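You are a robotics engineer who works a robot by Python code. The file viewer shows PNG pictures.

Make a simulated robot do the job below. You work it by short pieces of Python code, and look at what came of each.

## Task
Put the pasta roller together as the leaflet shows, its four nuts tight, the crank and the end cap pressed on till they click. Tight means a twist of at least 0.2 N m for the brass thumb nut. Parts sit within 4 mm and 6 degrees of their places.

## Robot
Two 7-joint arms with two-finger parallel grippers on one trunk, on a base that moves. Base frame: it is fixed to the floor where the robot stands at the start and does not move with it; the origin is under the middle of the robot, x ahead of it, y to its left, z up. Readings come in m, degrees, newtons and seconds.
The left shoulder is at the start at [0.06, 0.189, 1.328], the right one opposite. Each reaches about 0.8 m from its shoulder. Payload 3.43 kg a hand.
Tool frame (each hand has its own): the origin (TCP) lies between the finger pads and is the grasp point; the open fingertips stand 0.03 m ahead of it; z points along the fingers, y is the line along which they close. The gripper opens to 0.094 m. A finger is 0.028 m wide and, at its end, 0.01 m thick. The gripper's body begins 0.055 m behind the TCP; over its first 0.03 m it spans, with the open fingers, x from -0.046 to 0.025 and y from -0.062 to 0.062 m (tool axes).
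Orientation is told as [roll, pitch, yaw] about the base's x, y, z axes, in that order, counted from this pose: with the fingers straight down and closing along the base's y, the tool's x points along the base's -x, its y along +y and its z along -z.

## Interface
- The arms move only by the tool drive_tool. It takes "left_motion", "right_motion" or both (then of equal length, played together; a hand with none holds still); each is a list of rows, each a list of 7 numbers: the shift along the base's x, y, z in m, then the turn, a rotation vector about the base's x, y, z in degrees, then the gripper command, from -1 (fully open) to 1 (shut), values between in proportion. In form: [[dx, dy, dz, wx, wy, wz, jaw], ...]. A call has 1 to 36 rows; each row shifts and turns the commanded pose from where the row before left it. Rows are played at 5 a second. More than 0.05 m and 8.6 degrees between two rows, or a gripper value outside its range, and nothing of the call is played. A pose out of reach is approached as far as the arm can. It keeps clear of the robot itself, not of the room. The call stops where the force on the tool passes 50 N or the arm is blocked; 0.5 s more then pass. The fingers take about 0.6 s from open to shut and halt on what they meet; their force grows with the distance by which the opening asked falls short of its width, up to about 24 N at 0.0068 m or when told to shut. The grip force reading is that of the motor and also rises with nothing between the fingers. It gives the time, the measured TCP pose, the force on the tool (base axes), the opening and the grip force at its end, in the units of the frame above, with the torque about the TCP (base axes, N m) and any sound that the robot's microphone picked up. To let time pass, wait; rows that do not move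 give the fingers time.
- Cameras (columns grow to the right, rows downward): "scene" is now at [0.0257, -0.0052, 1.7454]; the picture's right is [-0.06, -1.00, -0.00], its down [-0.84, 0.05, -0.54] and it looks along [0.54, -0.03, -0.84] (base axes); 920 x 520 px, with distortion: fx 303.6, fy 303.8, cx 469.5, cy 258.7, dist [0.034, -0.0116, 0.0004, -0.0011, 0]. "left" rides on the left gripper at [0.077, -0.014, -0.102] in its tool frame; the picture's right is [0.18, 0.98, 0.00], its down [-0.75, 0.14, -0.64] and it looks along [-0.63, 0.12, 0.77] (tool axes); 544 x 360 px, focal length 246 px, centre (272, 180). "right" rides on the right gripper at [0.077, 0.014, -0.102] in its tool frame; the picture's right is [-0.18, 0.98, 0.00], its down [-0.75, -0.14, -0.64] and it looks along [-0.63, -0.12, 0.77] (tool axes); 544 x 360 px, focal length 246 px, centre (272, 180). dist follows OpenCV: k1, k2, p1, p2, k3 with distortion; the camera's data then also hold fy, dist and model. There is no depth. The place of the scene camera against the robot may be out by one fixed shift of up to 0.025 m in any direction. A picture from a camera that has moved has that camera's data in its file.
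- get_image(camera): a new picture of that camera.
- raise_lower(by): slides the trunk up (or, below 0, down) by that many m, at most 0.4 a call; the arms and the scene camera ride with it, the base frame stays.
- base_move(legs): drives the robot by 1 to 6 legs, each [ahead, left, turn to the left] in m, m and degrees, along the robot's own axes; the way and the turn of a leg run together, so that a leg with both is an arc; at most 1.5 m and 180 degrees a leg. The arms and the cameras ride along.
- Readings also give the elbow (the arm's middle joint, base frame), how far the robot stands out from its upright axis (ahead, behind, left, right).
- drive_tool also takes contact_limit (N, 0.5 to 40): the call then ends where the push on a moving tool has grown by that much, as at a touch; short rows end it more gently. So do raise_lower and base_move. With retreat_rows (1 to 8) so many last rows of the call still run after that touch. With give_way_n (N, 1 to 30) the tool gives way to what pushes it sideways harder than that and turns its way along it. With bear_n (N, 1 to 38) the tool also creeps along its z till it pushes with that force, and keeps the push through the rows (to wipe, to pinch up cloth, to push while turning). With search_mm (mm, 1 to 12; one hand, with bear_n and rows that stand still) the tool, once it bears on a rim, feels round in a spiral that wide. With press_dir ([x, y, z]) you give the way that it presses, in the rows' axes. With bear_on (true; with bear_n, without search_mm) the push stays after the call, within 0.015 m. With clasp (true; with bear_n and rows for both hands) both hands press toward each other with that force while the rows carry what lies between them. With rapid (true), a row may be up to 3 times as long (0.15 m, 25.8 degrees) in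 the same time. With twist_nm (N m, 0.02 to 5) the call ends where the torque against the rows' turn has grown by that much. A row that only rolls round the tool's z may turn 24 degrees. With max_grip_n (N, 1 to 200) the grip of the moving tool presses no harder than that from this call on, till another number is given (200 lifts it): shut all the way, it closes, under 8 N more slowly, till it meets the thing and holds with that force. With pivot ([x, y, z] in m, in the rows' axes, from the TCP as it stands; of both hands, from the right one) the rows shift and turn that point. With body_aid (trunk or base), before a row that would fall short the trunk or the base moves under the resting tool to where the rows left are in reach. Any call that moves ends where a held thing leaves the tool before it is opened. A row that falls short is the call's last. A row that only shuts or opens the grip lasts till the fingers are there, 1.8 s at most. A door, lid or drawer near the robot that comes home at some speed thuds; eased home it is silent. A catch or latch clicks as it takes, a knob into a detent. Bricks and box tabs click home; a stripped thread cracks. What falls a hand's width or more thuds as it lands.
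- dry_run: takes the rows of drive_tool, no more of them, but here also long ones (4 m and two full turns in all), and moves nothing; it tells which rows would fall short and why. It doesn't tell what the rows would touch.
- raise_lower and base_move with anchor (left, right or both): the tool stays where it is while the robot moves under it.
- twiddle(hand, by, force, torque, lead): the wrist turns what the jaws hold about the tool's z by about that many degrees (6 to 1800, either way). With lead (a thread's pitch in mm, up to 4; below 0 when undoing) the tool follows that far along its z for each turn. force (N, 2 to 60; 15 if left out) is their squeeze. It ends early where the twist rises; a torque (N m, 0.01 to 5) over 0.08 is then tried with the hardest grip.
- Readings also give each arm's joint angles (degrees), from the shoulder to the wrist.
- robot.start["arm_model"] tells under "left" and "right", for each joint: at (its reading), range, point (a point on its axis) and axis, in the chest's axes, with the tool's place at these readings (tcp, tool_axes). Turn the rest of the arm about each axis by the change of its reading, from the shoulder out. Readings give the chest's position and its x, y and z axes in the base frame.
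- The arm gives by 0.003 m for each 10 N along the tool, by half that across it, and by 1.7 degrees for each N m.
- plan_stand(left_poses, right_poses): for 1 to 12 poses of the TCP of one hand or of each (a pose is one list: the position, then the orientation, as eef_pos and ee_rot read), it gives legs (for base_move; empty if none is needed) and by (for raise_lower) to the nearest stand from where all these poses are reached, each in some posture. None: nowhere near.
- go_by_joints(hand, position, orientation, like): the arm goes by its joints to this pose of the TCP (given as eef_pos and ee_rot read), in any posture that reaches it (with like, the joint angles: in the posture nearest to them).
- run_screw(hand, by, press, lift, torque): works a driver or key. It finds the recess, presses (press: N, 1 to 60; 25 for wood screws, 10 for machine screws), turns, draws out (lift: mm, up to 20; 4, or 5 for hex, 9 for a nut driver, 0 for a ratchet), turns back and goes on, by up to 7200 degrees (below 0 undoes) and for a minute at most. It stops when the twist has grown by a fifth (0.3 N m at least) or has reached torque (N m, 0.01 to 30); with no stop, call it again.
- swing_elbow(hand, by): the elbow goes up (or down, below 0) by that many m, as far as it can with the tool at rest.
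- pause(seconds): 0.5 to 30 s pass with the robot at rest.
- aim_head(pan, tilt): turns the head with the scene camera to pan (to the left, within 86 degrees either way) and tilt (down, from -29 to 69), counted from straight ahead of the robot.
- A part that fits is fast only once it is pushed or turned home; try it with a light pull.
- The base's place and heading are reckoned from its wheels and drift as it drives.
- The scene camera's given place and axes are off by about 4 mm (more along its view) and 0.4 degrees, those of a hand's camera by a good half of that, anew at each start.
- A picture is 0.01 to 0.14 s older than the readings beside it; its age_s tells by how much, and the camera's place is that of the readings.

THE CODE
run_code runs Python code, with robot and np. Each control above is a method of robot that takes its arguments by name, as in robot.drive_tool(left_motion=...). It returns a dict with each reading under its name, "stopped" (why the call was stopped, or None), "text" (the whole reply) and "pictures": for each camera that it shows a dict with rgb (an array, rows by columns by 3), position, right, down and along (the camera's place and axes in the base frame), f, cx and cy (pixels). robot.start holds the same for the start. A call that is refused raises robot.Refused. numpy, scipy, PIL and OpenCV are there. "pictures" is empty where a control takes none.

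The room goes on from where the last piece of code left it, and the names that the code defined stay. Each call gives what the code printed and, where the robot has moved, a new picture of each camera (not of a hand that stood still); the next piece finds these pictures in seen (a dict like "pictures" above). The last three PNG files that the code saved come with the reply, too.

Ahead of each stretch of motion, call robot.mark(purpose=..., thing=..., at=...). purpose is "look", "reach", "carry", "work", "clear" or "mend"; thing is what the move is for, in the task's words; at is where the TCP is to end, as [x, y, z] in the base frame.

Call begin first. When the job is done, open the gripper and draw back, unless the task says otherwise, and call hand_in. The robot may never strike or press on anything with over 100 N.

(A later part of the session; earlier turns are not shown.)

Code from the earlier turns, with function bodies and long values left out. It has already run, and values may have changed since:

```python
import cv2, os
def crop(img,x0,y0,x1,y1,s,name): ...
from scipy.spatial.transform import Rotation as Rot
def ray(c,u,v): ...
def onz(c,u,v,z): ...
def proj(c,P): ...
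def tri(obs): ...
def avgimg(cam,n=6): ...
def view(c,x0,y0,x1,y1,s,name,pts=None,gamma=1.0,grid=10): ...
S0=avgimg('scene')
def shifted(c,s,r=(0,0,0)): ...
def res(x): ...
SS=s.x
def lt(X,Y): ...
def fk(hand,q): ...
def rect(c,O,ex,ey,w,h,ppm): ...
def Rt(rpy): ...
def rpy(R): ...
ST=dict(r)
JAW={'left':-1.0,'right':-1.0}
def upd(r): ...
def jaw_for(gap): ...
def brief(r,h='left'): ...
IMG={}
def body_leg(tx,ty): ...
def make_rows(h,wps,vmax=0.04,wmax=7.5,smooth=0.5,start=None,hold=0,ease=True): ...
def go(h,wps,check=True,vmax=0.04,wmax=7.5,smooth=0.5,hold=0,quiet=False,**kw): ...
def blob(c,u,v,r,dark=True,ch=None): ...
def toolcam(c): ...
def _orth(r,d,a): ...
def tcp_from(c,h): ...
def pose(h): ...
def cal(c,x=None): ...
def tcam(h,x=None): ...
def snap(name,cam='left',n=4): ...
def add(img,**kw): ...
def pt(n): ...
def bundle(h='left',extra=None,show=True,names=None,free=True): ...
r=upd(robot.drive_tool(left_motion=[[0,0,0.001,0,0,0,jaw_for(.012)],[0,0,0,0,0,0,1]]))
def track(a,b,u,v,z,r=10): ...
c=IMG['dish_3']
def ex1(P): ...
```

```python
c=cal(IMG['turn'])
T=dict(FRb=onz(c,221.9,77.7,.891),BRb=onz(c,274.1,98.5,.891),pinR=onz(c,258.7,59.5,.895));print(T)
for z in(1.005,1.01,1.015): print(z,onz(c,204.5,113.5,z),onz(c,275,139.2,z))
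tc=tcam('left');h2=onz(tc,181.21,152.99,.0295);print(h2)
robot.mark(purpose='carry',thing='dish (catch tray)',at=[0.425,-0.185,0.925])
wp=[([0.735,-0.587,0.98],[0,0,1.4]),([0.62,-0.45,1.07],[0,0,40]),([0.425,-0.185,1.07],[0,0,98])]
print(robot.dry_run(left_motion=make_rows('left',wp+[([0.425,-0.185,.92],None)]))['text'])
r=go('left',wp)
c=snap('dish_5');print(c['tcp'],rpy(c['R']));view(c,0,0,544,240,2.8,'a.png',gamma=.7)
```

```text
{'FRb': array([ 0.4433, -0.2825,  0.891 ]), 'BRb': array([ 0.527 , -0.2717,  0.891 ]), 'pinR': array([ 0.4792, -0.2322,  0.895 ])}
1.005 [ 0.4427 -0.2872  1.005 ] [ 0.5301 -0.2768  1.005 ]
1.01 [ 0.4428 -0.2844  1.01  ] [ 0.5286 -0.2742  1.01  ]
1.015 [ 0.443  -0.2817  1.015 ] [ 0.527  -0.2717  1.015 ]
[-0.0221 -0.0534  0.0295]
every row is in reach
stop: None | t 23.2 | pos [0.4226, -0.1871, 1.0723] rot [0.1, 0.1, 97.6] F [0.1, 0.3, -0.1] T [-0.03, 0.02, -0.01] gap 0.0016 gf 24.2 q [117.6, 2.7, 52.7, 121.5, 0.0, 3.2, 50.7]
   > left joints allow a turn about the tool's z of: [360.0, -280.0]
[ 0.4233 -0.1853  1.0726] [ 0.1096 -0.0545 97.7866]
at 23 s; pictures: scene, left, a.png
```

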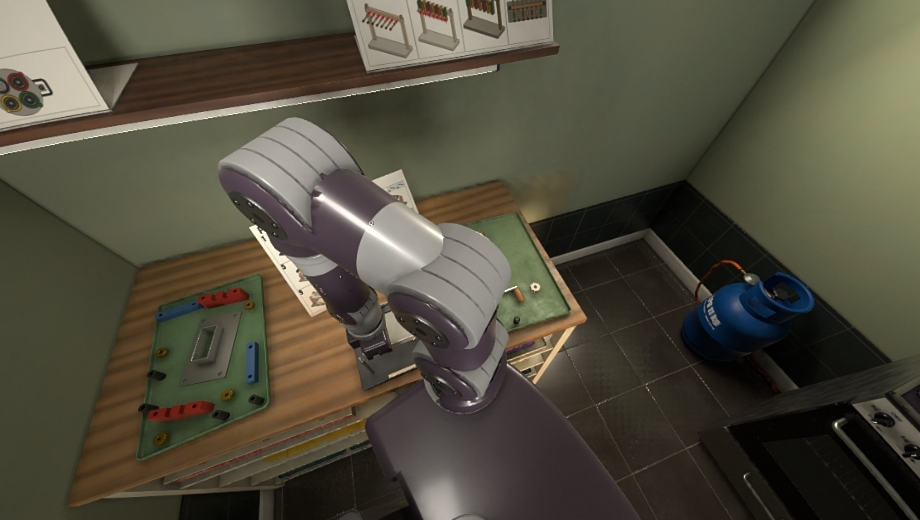

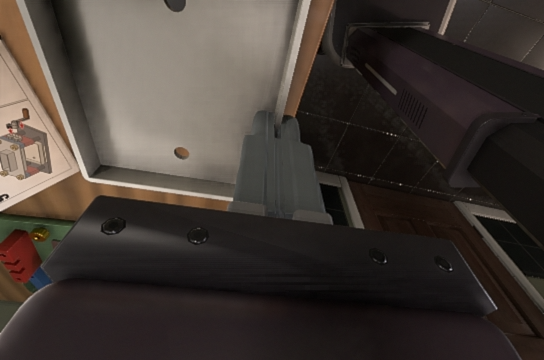

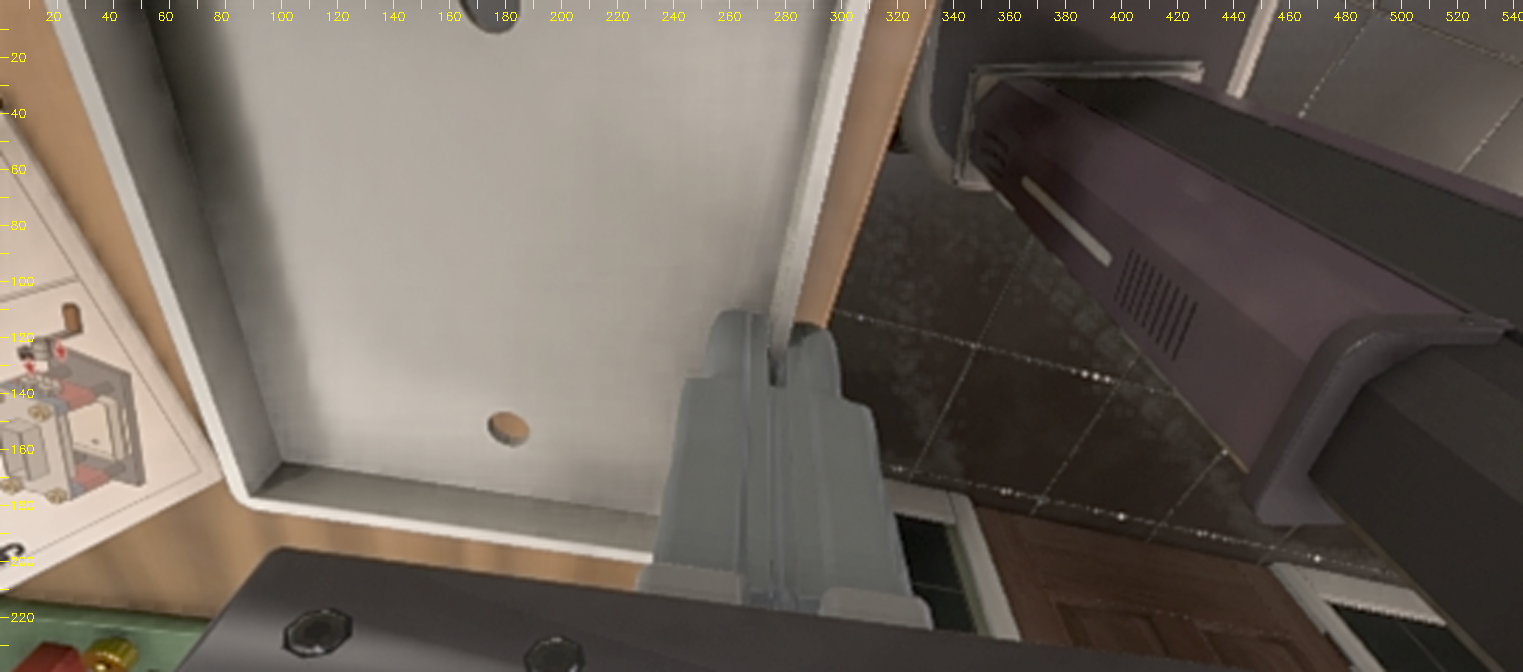

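```python
sc=snap('sc_R1','scene',6)
view(sc,330,300,430,400,10,'a.png',gamma=.7)
view(IMG['turn'],170,150,330,230,9,'b.png',gamma=.8)
view(sc,480,200,600,340,8,'c.png',gamma=.8)
print(sc['position'],sc['right'],sc['along'])
```

```text
[ 0.1477 -0.3108  1.746 ] [-0.2688 -0.9632  0.    ] [ 0.5535 -0.1544 -0.8184]
at 23 s; pictures: a.png, b.png, c.png
```

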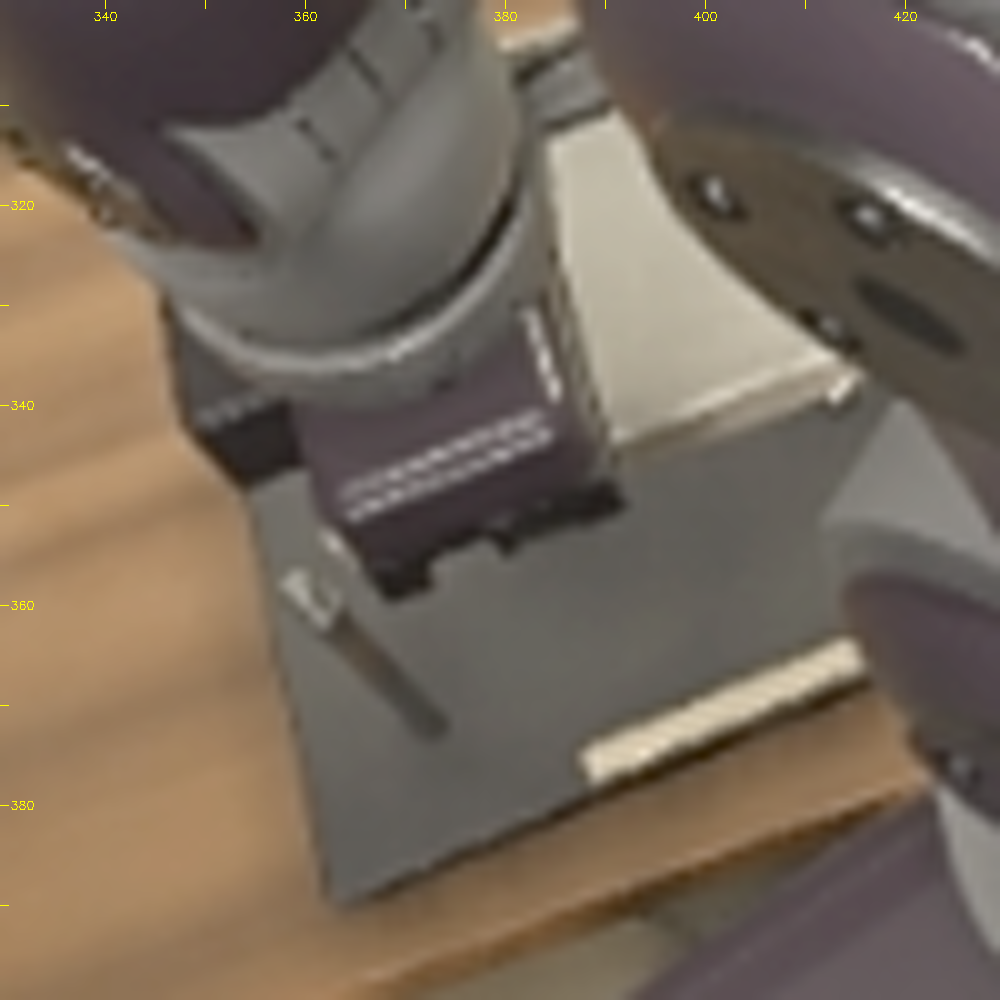

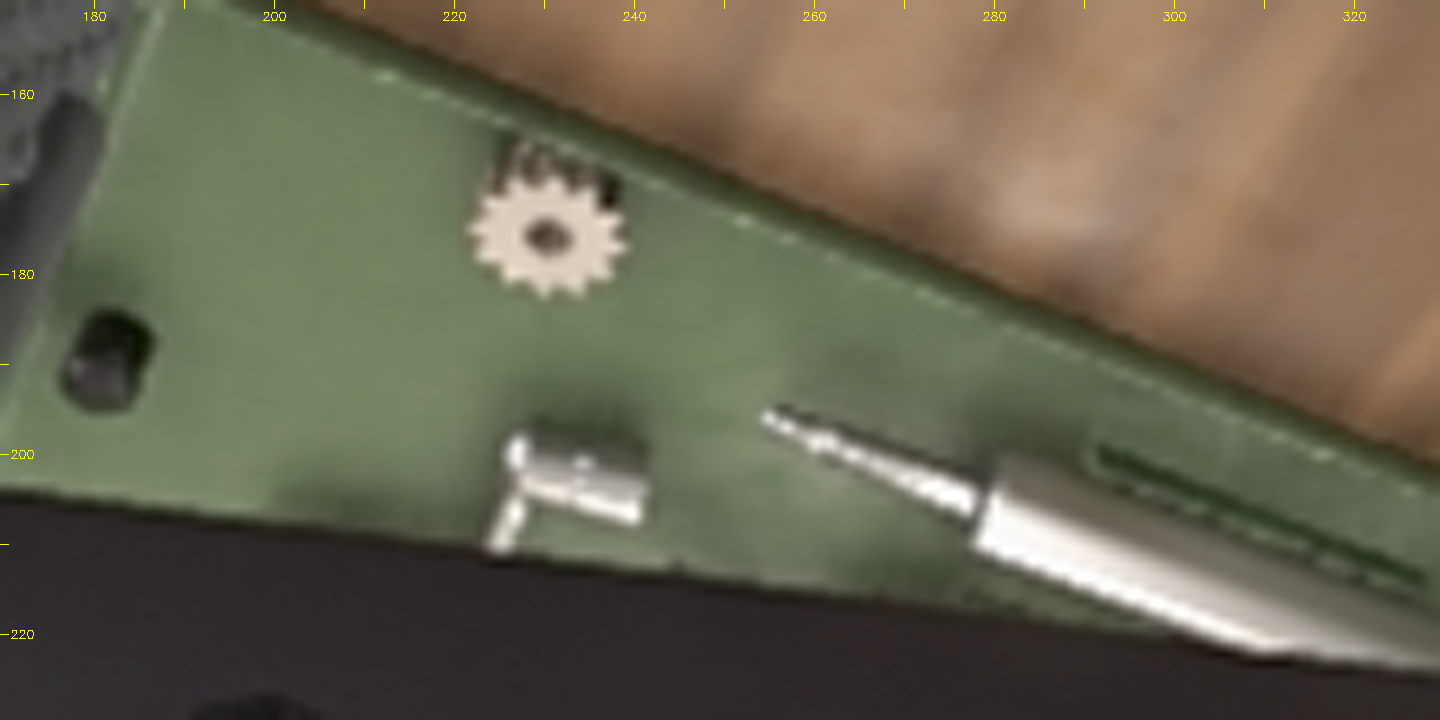

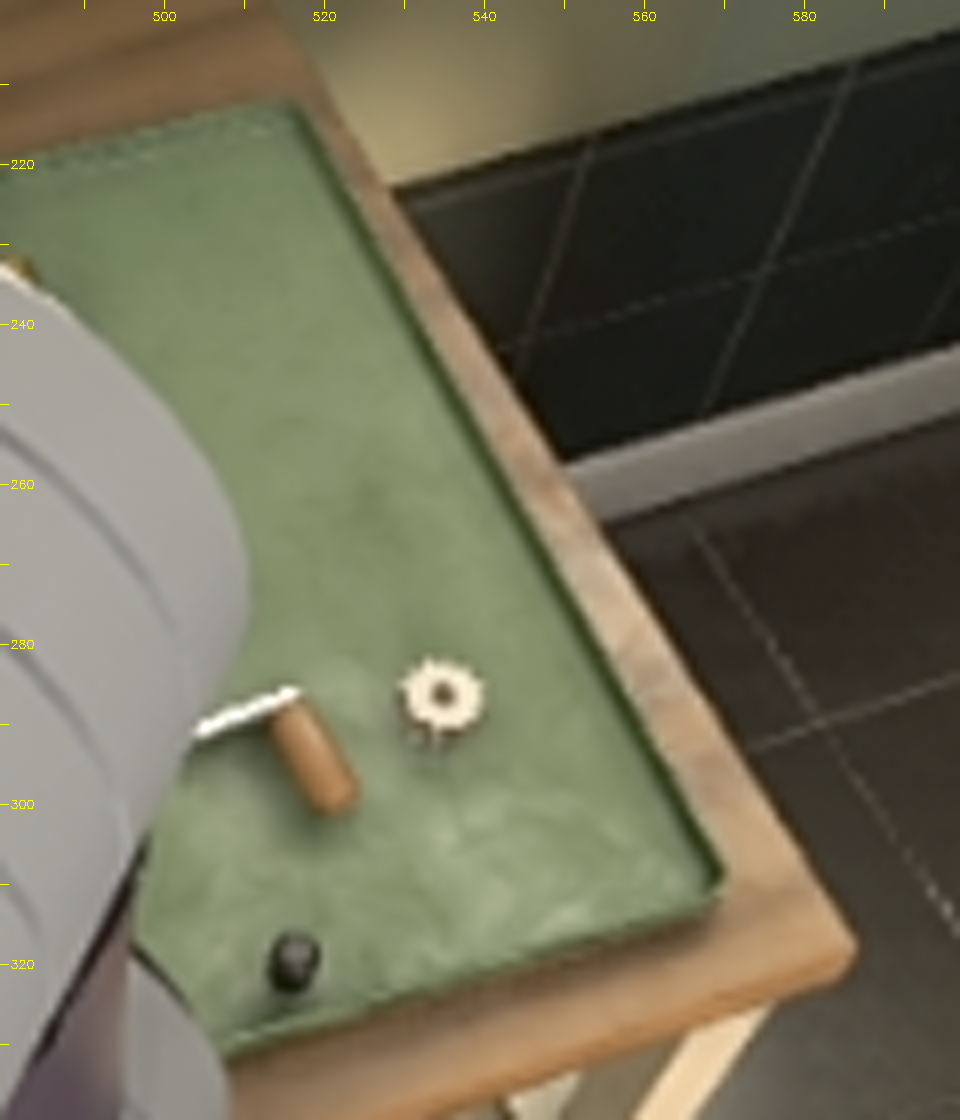

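```python
a=cal(IMG['turn']);b=cal(IMG['R1'])
for ua,ub,z in[((279.5,206),(354.5,26.7),.8985),((254.5,195.3),(319.7,2.7),.8985),((241,203.5),(292.5,26),.896)]:
    print(onz(a,*ua,z),onz(b,*ub,z),onz(b,*ub,z)-onz(a,*ua,z))
print('g1 turn',onz(a,230.4,175.8,.905),'g2 R1',blob(IMG['R1'],230,93,3.3),onz(b,230,93,.905))
# scene, epoch 0, with heights as now known
S=shifted(S0,SS[:3]+[0,0,.006],SS[3:])
E0=dict(g1=onz(S,596.5,259.5,.905),g2=onz(S,650.9,252.5,.905),FLb=onz(S,498.3,295,.893),BLb=onz(S,492,271.3,.893),FRb=onz(S,552,285.5,.893),BRb=onz(S,543.3,263,.893),pinL=onz(S,509.3,279.5,.9),pinR=onz(S,534.3,275.5,.9),cFL=onz(S,489.5,307.3,.893),cap=onz(S,632,277,.905))
print(E0)
def scene_cal(c,dz=.006):
    h=np.radians(ST['robot x, y, heading'][2]);s=Rot.from_rotvec([0,0,h]).apply(SS[:3])+[0,0,dz]
    return shifted(c,s,(0,0,SS[5]))
s1=scene_cal(sc)
E1=dict(g2=onz(s1,534.7,286.3,.905),cap=onz(s1,516.3,318.3,.905),FLb=onz(s1,373,371.7,.893),cFL=onz(s1,363,389.5,.893));print(E1)
c=cal(IMG['dish_5']);tc=tcam('left')
h2=onz(tc,*blob(IMG['dish_5'],181,153,7)[:2],.0295);print('h2',h2)
corner=c['tcp']+c['R']@np.array([h2[0]+.04+.0615,0.0015,.0145]);print(corner,proj(s1,corner))
```

```text
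[ 0.6542 -0.4704  0.8985] [ 0.6544 -0.4754  0.8985] [ 0.0002 -0.005   0.    ]
[ 0.5925 -0.4684  0.8985] [ 0.5999 -0.4774  0.8985] [ 0.0074 -0.009  -0.    ]
[ 0.5791 -0.5069  0.896 ] [ 0.5846 -0.5149  0.896 ] [ 0.0055 -0.0081  0.    ]
g1 turn [ 0.5265 -0.4394  0.905 ] g2 R1 (np.float64(229.91), np.float64(92.97), array([6.12, 7.03])) [ 0.5491 -0.6327  0.905 ]
{'g1': array([ 0.5307, -0.4423,  0.905 ]), 'g2': array([ 0.5488, -0.6263,  0.905 ]), 'FLb': array([ 0.4256, -0.1131,  0.893 ]), 'BLb': array([ 0.5104, -0.1015,  0.893 ]), 'FRb': array([ 0.4499, -0.284 ,  0.893 ]), 'BRb': array([ 0.5333, -0.2721,  0.893 ]), 'pinL': array([ 0.4739, -0.1522,  0.9   ]), 'pinR': array([ 0.4843, -0.2329,  0.9   ]), 'cFL': array([ 0.3865, -0.0826,  0.893 ]), 'cap': array([ 0.4614, -0.534 ,  0.905 ])}
{'g2': array([ 0.5566, -0.6295,  0.905 ]), 'cap': array([ 0.4702, -0.5359,  0.905 ]), 'FLb': array([ 0.4329, -0.1151,  0.893 ]), 'cFL': array([ 0.3949, -0.0867,  0.893 ])}
h2 [-0.0219 -0.0535  0.0295]
[ 0.4326 -0.2644  1.058 ] [420.2481 334.3921]
at 23 s; pictures: none, as the robot has not moved
```

```python
r=go('left',[([0.423,-0.1887,0.985],[0,0,97.8])],vmax=0.03)
r=go('left',[([0.423,-0.1887,0.944],[0,0,97.8])],vmax=0.005,contact_limit=3,ease=False) if False else go('left',[([0.423,-0.1887,0.944],[0,0,97.8])],vmax=0.006,contact_limit=3)
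c=snap('dish_6');print(c['tcp'],rpy(c['R']));view(c,0,0,544,280,2.8,'a.png',gamma=.7);view(c,140,0,220,40,12,'b.png',gamma=.7)
sc=snap('sc_R1b','scene',6);view(sc,330,300,440,400,10,'c.png',gamma=.7)
```

```text
stop: None | t 24.7 | pos [0.4239, -0.1895, 0.9814] rot [0.1, 0.1, 97.6] F [0.3, 0.2, -0.3] T [0.01, 0.0, -0.01] gap 0.0016 gf 24.2 q [117.1, 18.7, 64.5, 105.5, -0.1, -8.5, 51.3]
   > left joints allow a turn about the tool's z of: [360.0, -280.0]
stop: None | t 26.7 | pos [0.4238, -0.1892, 0.9449] rot [0.1, 0.1, 97.6] F [0.1, 0.5, -0.8] T [0.01, 0.03, 0.03] gap 0.0016 gf 23.9 q [116.8, 27.1, 66.9, 98.0, 0.1, -11.9, 51.5]
   > left joints allow a turn about the tool's z of: [360.0, -120.0]
[ 0.4235 -0.1892  0.9448] [ 0.1492 -0.012  97.8007]
at 27 s; pictures: scene, left, a.png, b.png, c.png
```

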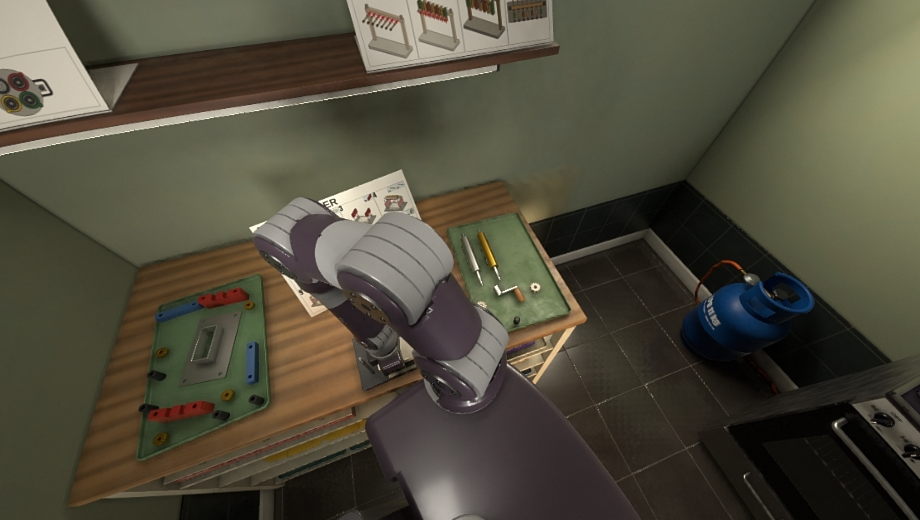

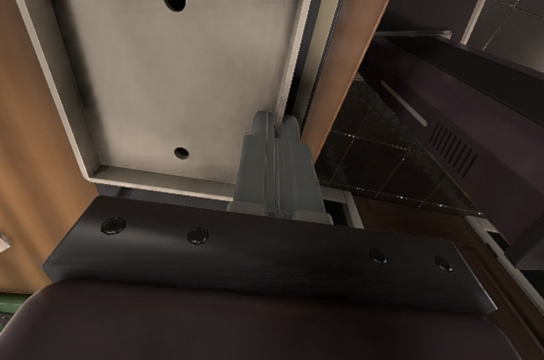

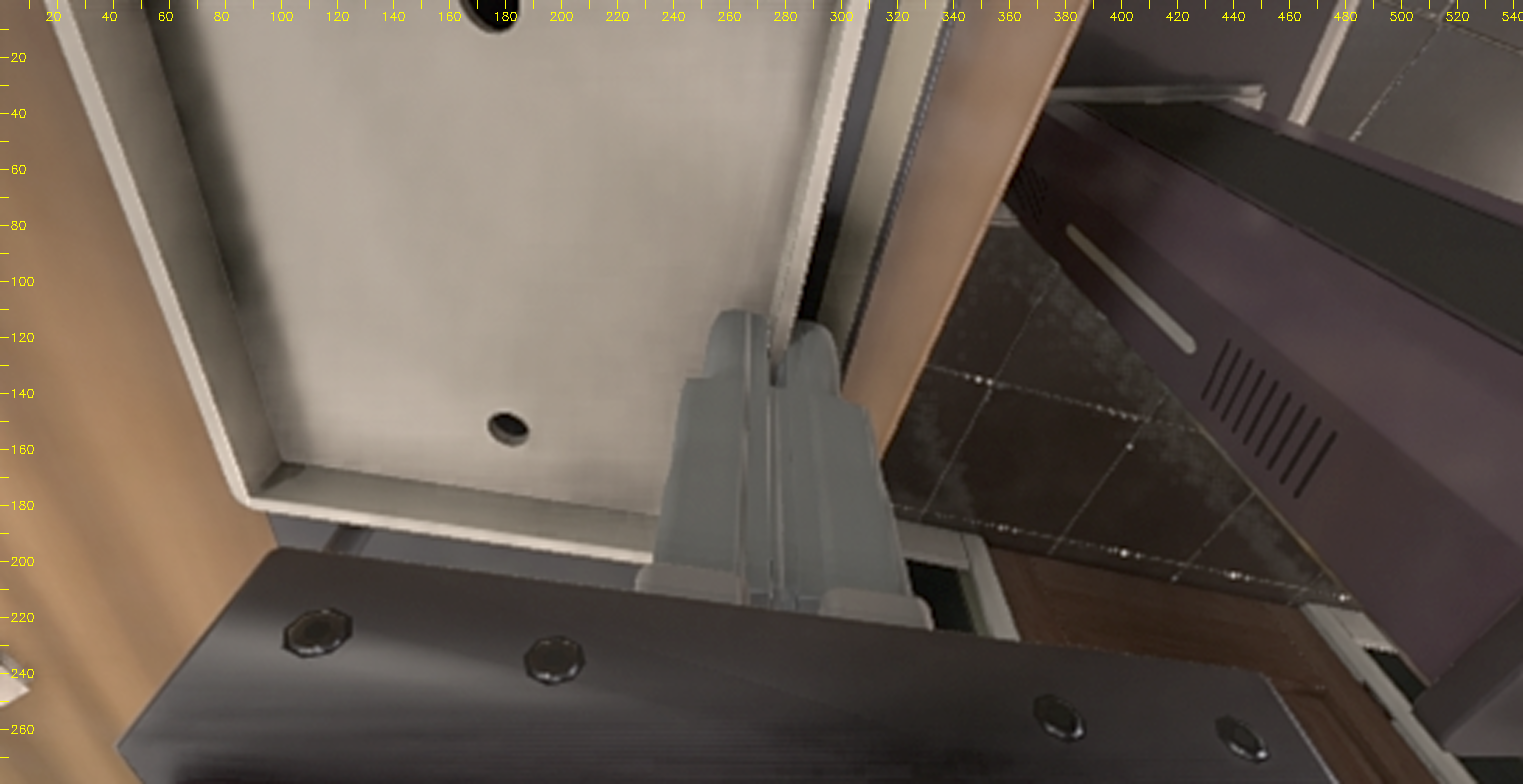

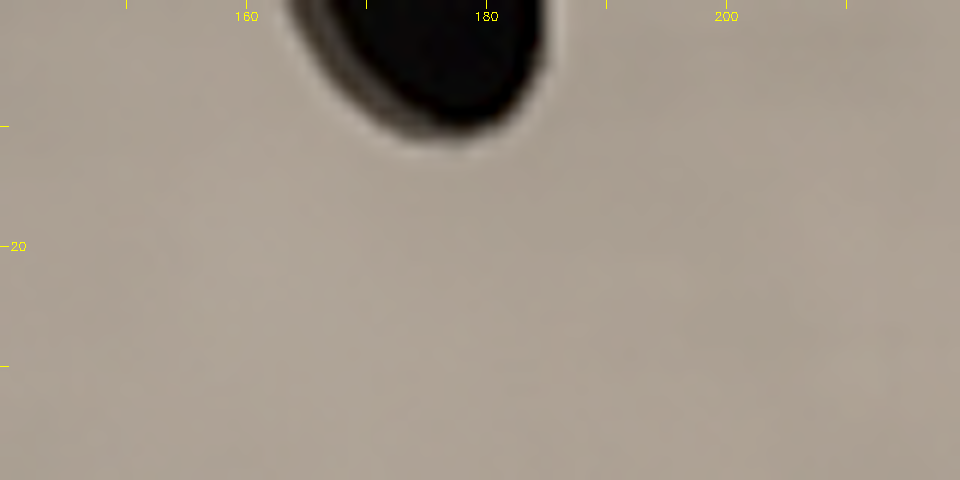

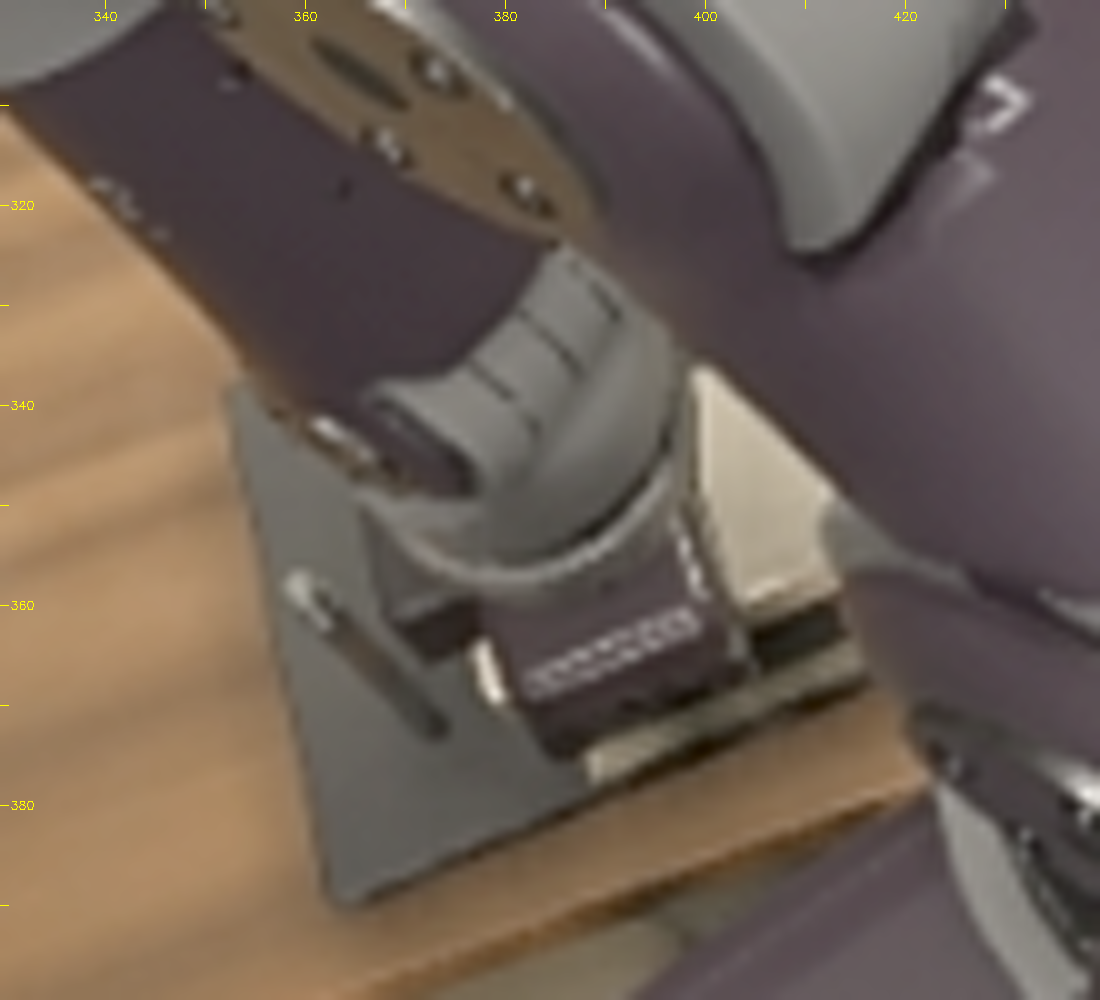

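```python
BASE=dict(c=np.array([.4786,-.1994]),yaw=7.8)
def bp(x,y,z):
    a=np.radians(BASE['yaw']);return np.array([BASE['c'][0]+np.cos(a)*x-np.sin(a)*y,BASE['c'][1]+np.sin(a)*x+np.cos(a)*y,z])
def unb(P):
    a=np.radians(BASE['yaw']);d=np.array(P[:2])-BASE['c'];return np.array([np.cos(a)*d[0]+np.sin(a)*d[1],-np.sin(a)*d[0]+np.cos(a)*d[1]])
c=cal(IMG['dish_6'])
pts=[bp(s*.075,y,.893) for s in(-1,1) for y in np.arange(-.12,.121,.02)]+[bp(.0425,.086,z) for z in np.arange(.893,.94,.005)]
view(c,70,160,170,215,12,'a.png',gamma=.6,pts=proj(c,pts));view(c,280,0,360,150,7,'b.png',gamma=.6,pts=proj(c,pts))
a=cal(IMG['turn'])
for n,uv in dict(cFR=(195.4,91.2),cBR=(283.9,124.7),FRb=(221.9,77.7),BRb=(274.1,98.5)).items(): print(n,unb(onz(a,*uv,.893)+[.0045,-.007,0]))
print(unb(onz(a,258.7,59.5,.899)+[.0045,-.007,0]))
```

```text
cFR [-0.0755 -0.119 ]
cBR [ 0.0736 -0.1209]
FRb [-0.0426 -0.0843]
BRb [ 0.0413 -0.0851]
[-0.0005 -0.0391]
at 27 s; pictures: a.png, b.png
```

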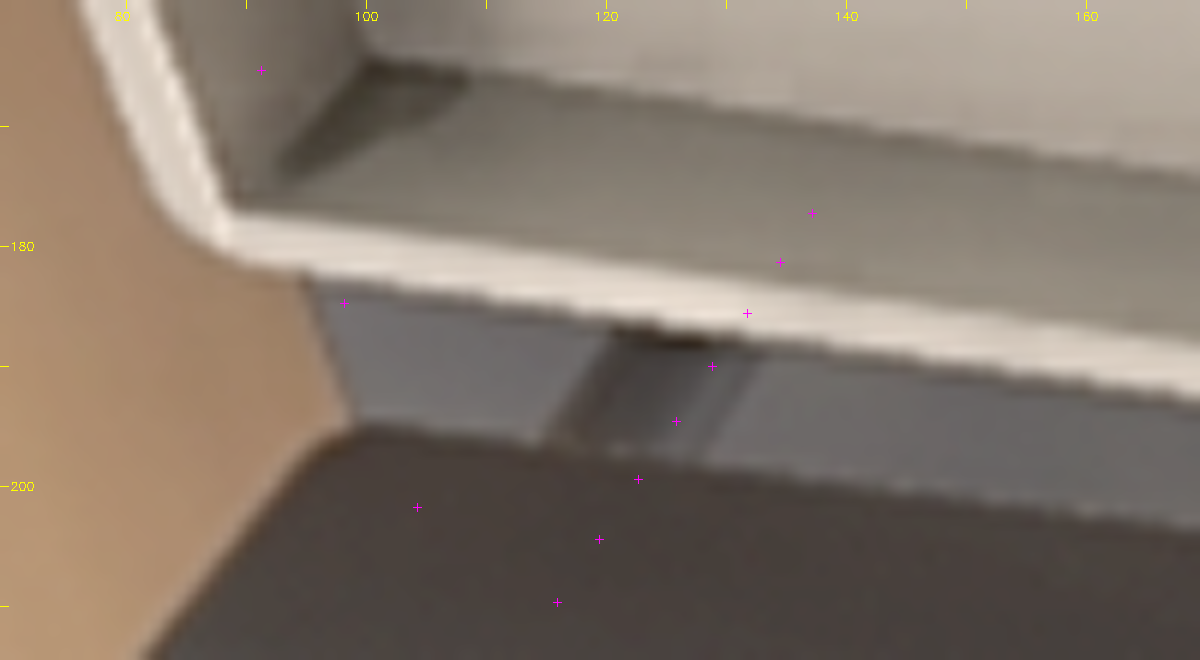

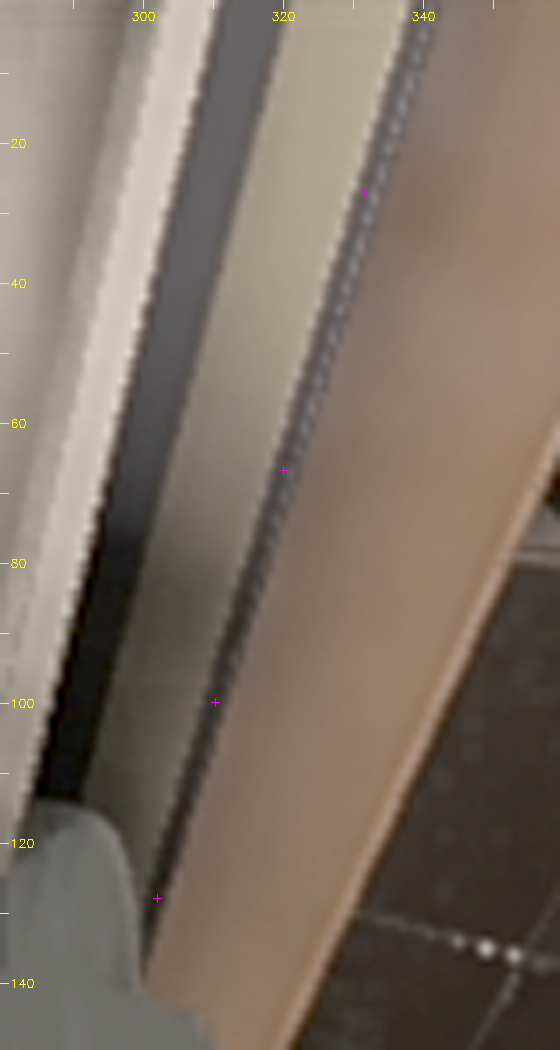

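```python
def rel(h,d,n=1,w=(0,0,0),jaw=None,quiet=False,extra=(),**kw):
    j=JAW[h] if jaw is None else jaw
    rows=[[*(float(x)/n for x in d),*(float(x)/n for x in w),j] for i in range(n)]+[list(map(float,e)) for e in extra]
    r=upd(robot.drive_tool(**{h+'_motion':rows},**kw));JAW[h]=rows[-1][6]
    if not quiet: brief(r,h)
    return r
r=rel('left',[0,-0.0012,-0.002],1,contact_limit=2.5,extra=[[0,0,-0.002,0,0,0,1]]*10)
c=snap('dish_7');print(c['tcp'],rpy(c['R']));view(c,0,0,544,280,2.8,'a.png',gamma=.6);view(c,140,0,220,40,12,'b.png',gamma=.6);view(c,150,130,215,175,12,'c.png',gamma=.6)
```

```text
stop: stopped in row 4 (left hand): the force on the tool changed by as much as was asked; the commanded pose now lies on the row's line, as far along as the tool got | t 28.0 | pos [0.4234, -0.1896, 0.9392] rot [0.1, 0.1, 97.6] F [0.0, 0.8, -1.0] T [0.03, 0.02, 0.0] gap 0.0016 gf 23.8 q [116.8, 28.0, 67.2, 97.2, 0.0, -12.3, 51.5]
   > left joints allow a turn about the tool's z of: [360.0, -120.0]
   > stopped in row 4 (left hand): the force on the tool changed by as much as was asked; the commanded pose now lies on the row's line, as far along as the tool got
[ 0.424  -0.1888  0.9392] [ 0.1831 -0.0179 97.7511]
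at 28 s; pictures: scene, left, a.png, b.png, c.png
```

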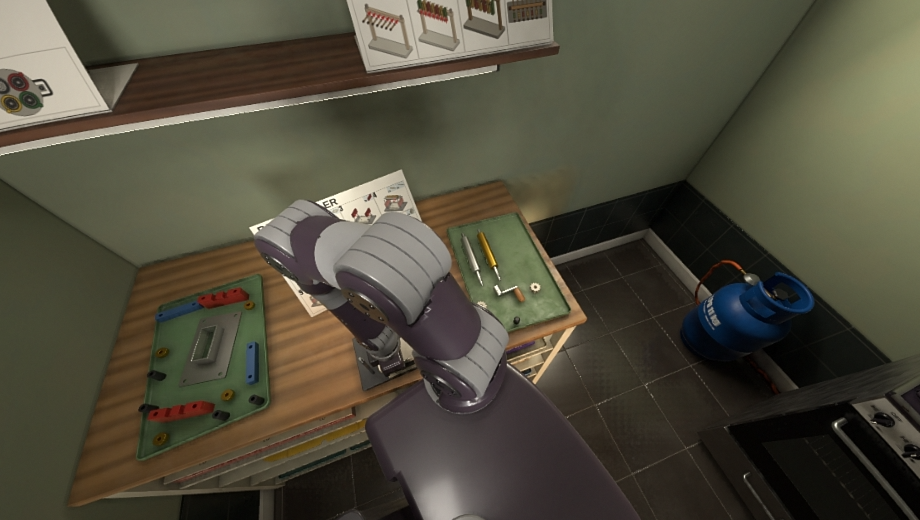

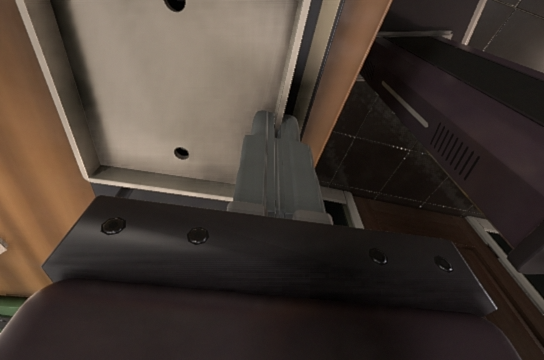

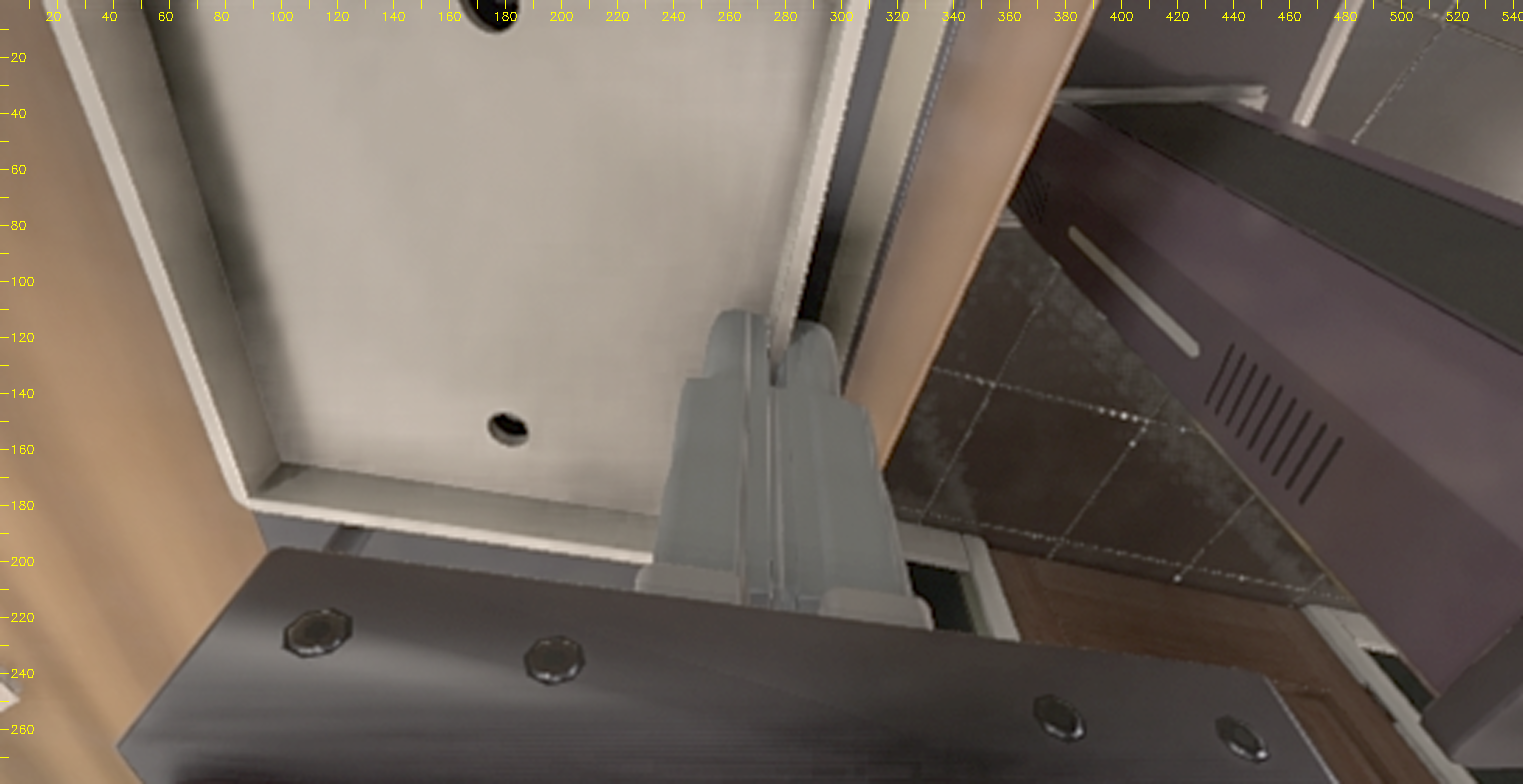

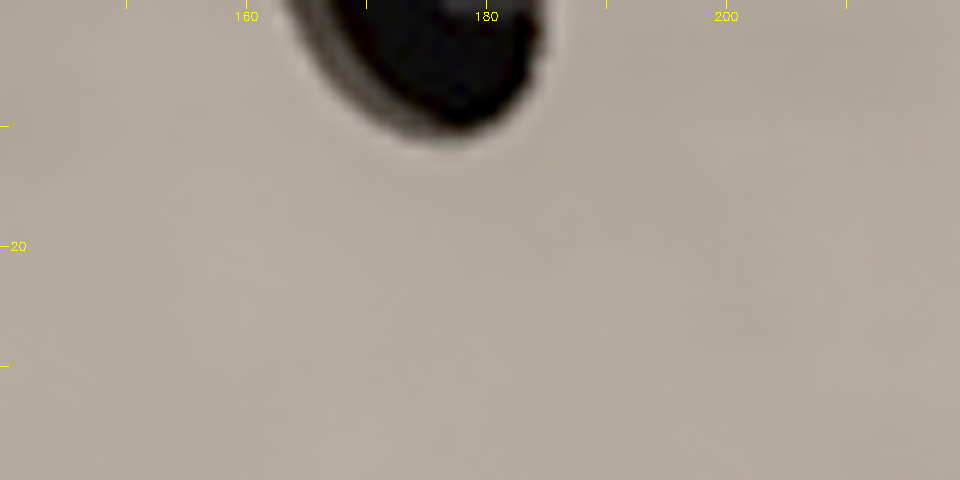

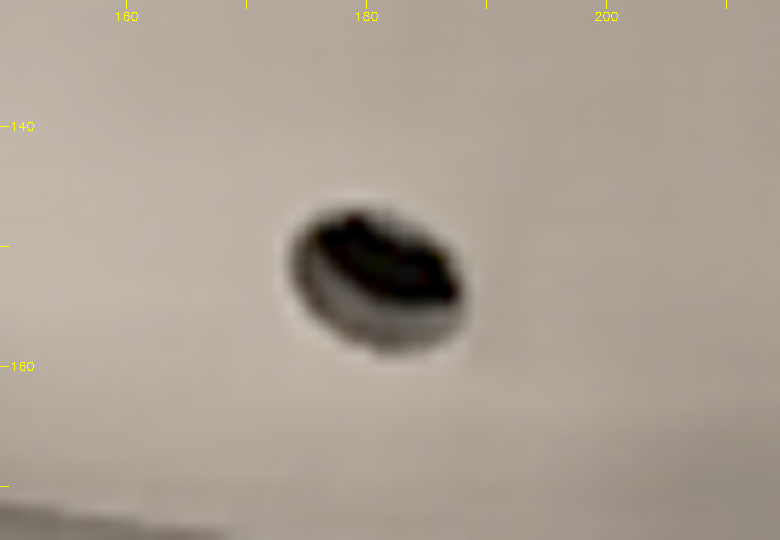

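```python
r=rel('left',[0,0,-0.016],8,contact_limit=4)
c=snap('dish_8');print(c['tcp'],rpy(c['R']));view(c,0,0,544,280,2.8,'a.png',gamma=.6);view(c,140,0,220,40,12,'b.png',gamma=.6);view(c,150,130,215,175,12,'c.png',gamma=.6)
```

```text
stop: stopped in row 5 (left hand): the force on the tool changed by as much as was asked; the commanded pose now lies on the row's line, as far along as the tool got | t 29.6 | pos [0.4237, -0.1919, 0.9328] rot [0.2, 0.2, 97.4] F [0.3, -3.2, -2.5] T [-0.06, 0.07, -0.11] gap 0.0016 gf 23.7 q [116.6, 29.8, 67.5, 95.7, -0.3, -12.6, 51.7]
   > left joints allow a turn about the tool's z of: [280.0, -120.0]
   > stopped in row 5 (left hand): the force on the tool changed by as much as was asked; the commanded pose now lies on the row's line, as far along as the tool got
[ 0.4243 -0.189   0.9338] [ 0.2536  0.1109 97.5295]
at 30 s; pictures: scene, left, a.png, b.png, c.png
```

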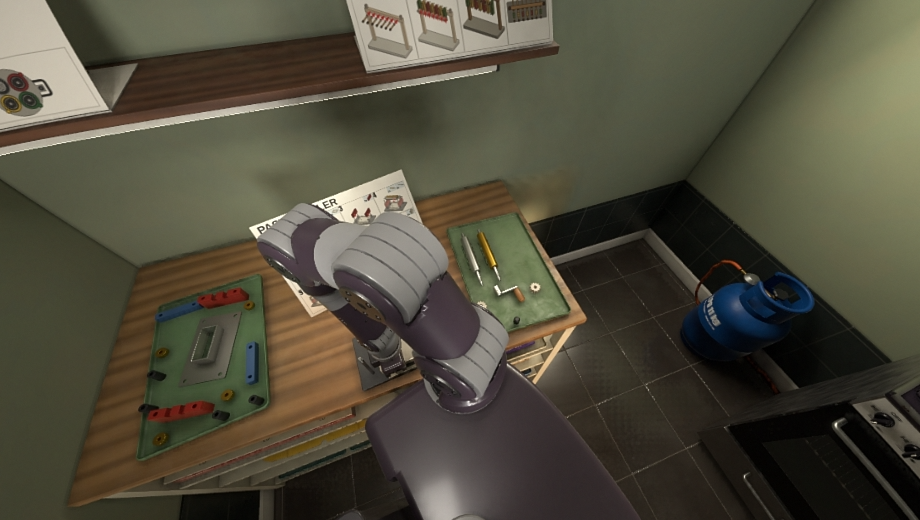

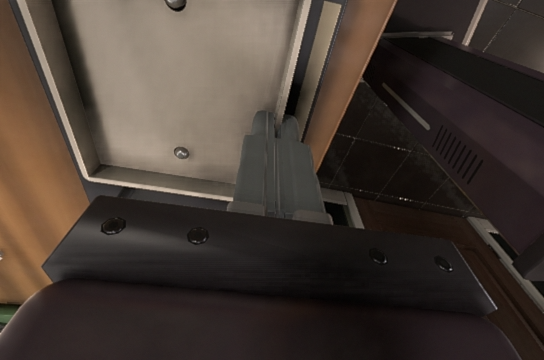

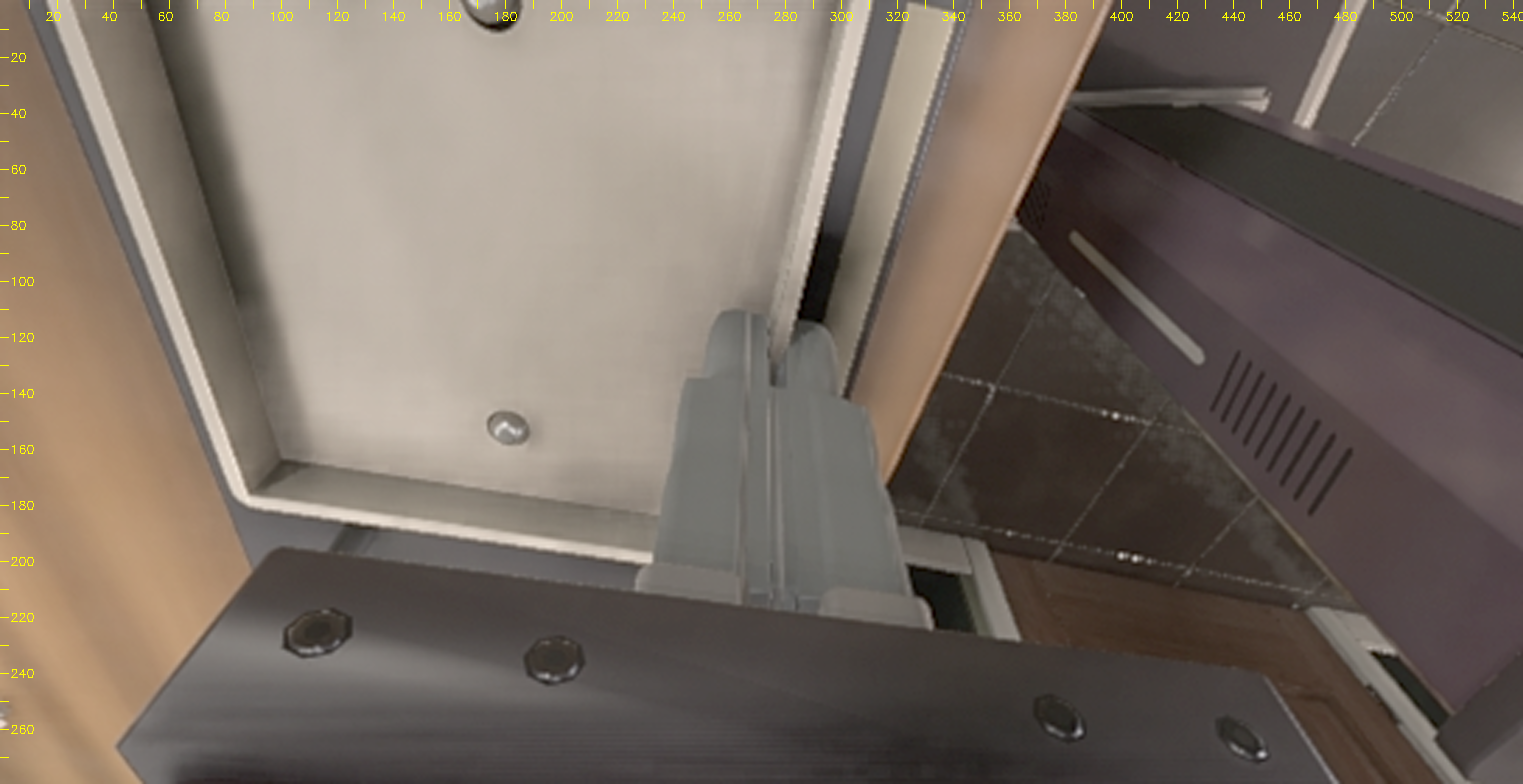

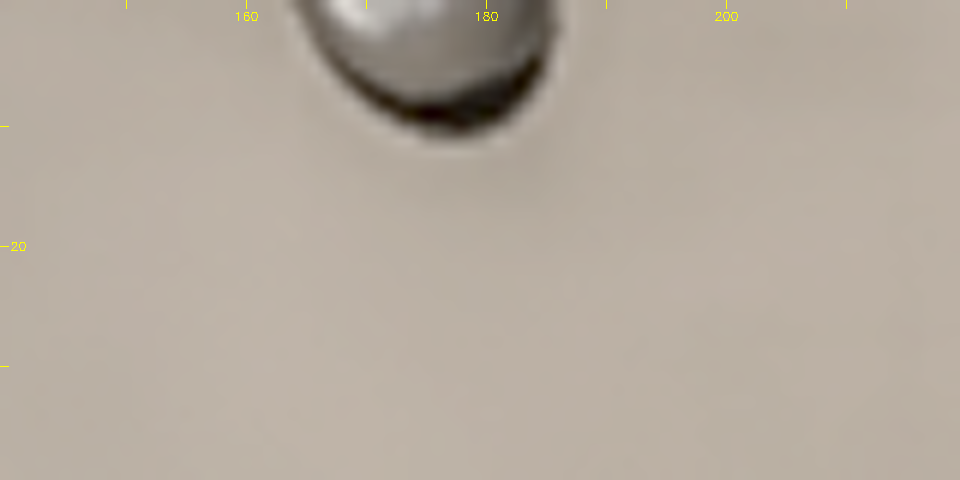

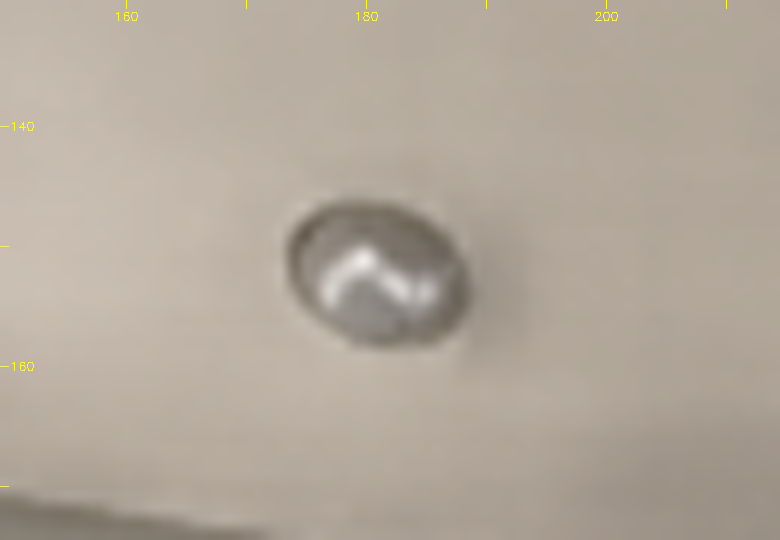

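```python
r=rel('left',[0,-0.0012,-0.0015],1,contact_limit=7,extra=[[0,0,-0.0015,0,0,0,1]]*5)
c=snap('dish_9');print(c['tcp'],rpy(c['R']));view(c,0,0,544,280,2.8,'a.png',gamma=.6);view(c,150,130,215,175,12,'c.png',gamma=.6)
```

```text
stop: stopped in row 4 (left hand): the force on the tool changed by as much as was asked; the commanded pose now lies on the row's line, as far along as the tool got | t 31.0 | pos [0.4238, -0.1922, 0.931] rot [0.0, 0.0, 97.5] F [-0.1, -1.7, 0.7] T [0.03, 0.02, -0.03] gap 0.0016 gf 24.3 q [116.3, 30.1, 67.7, 95.5, 0.0, -13.2, 52.0]
   > left joints allow a turn about the tool's z of: [250.0, -120.0]
   > stopped in row 4 (left hand): the force on the tool changed by as much as was asked; the commanded pose now lies on the row's line, as far along as the tool got
[ 0.4233 -0.1915  0.9313] [ 0.1051 -0.105  97.7584]
at 31 s; pictures: scene, a.png, c.png
```

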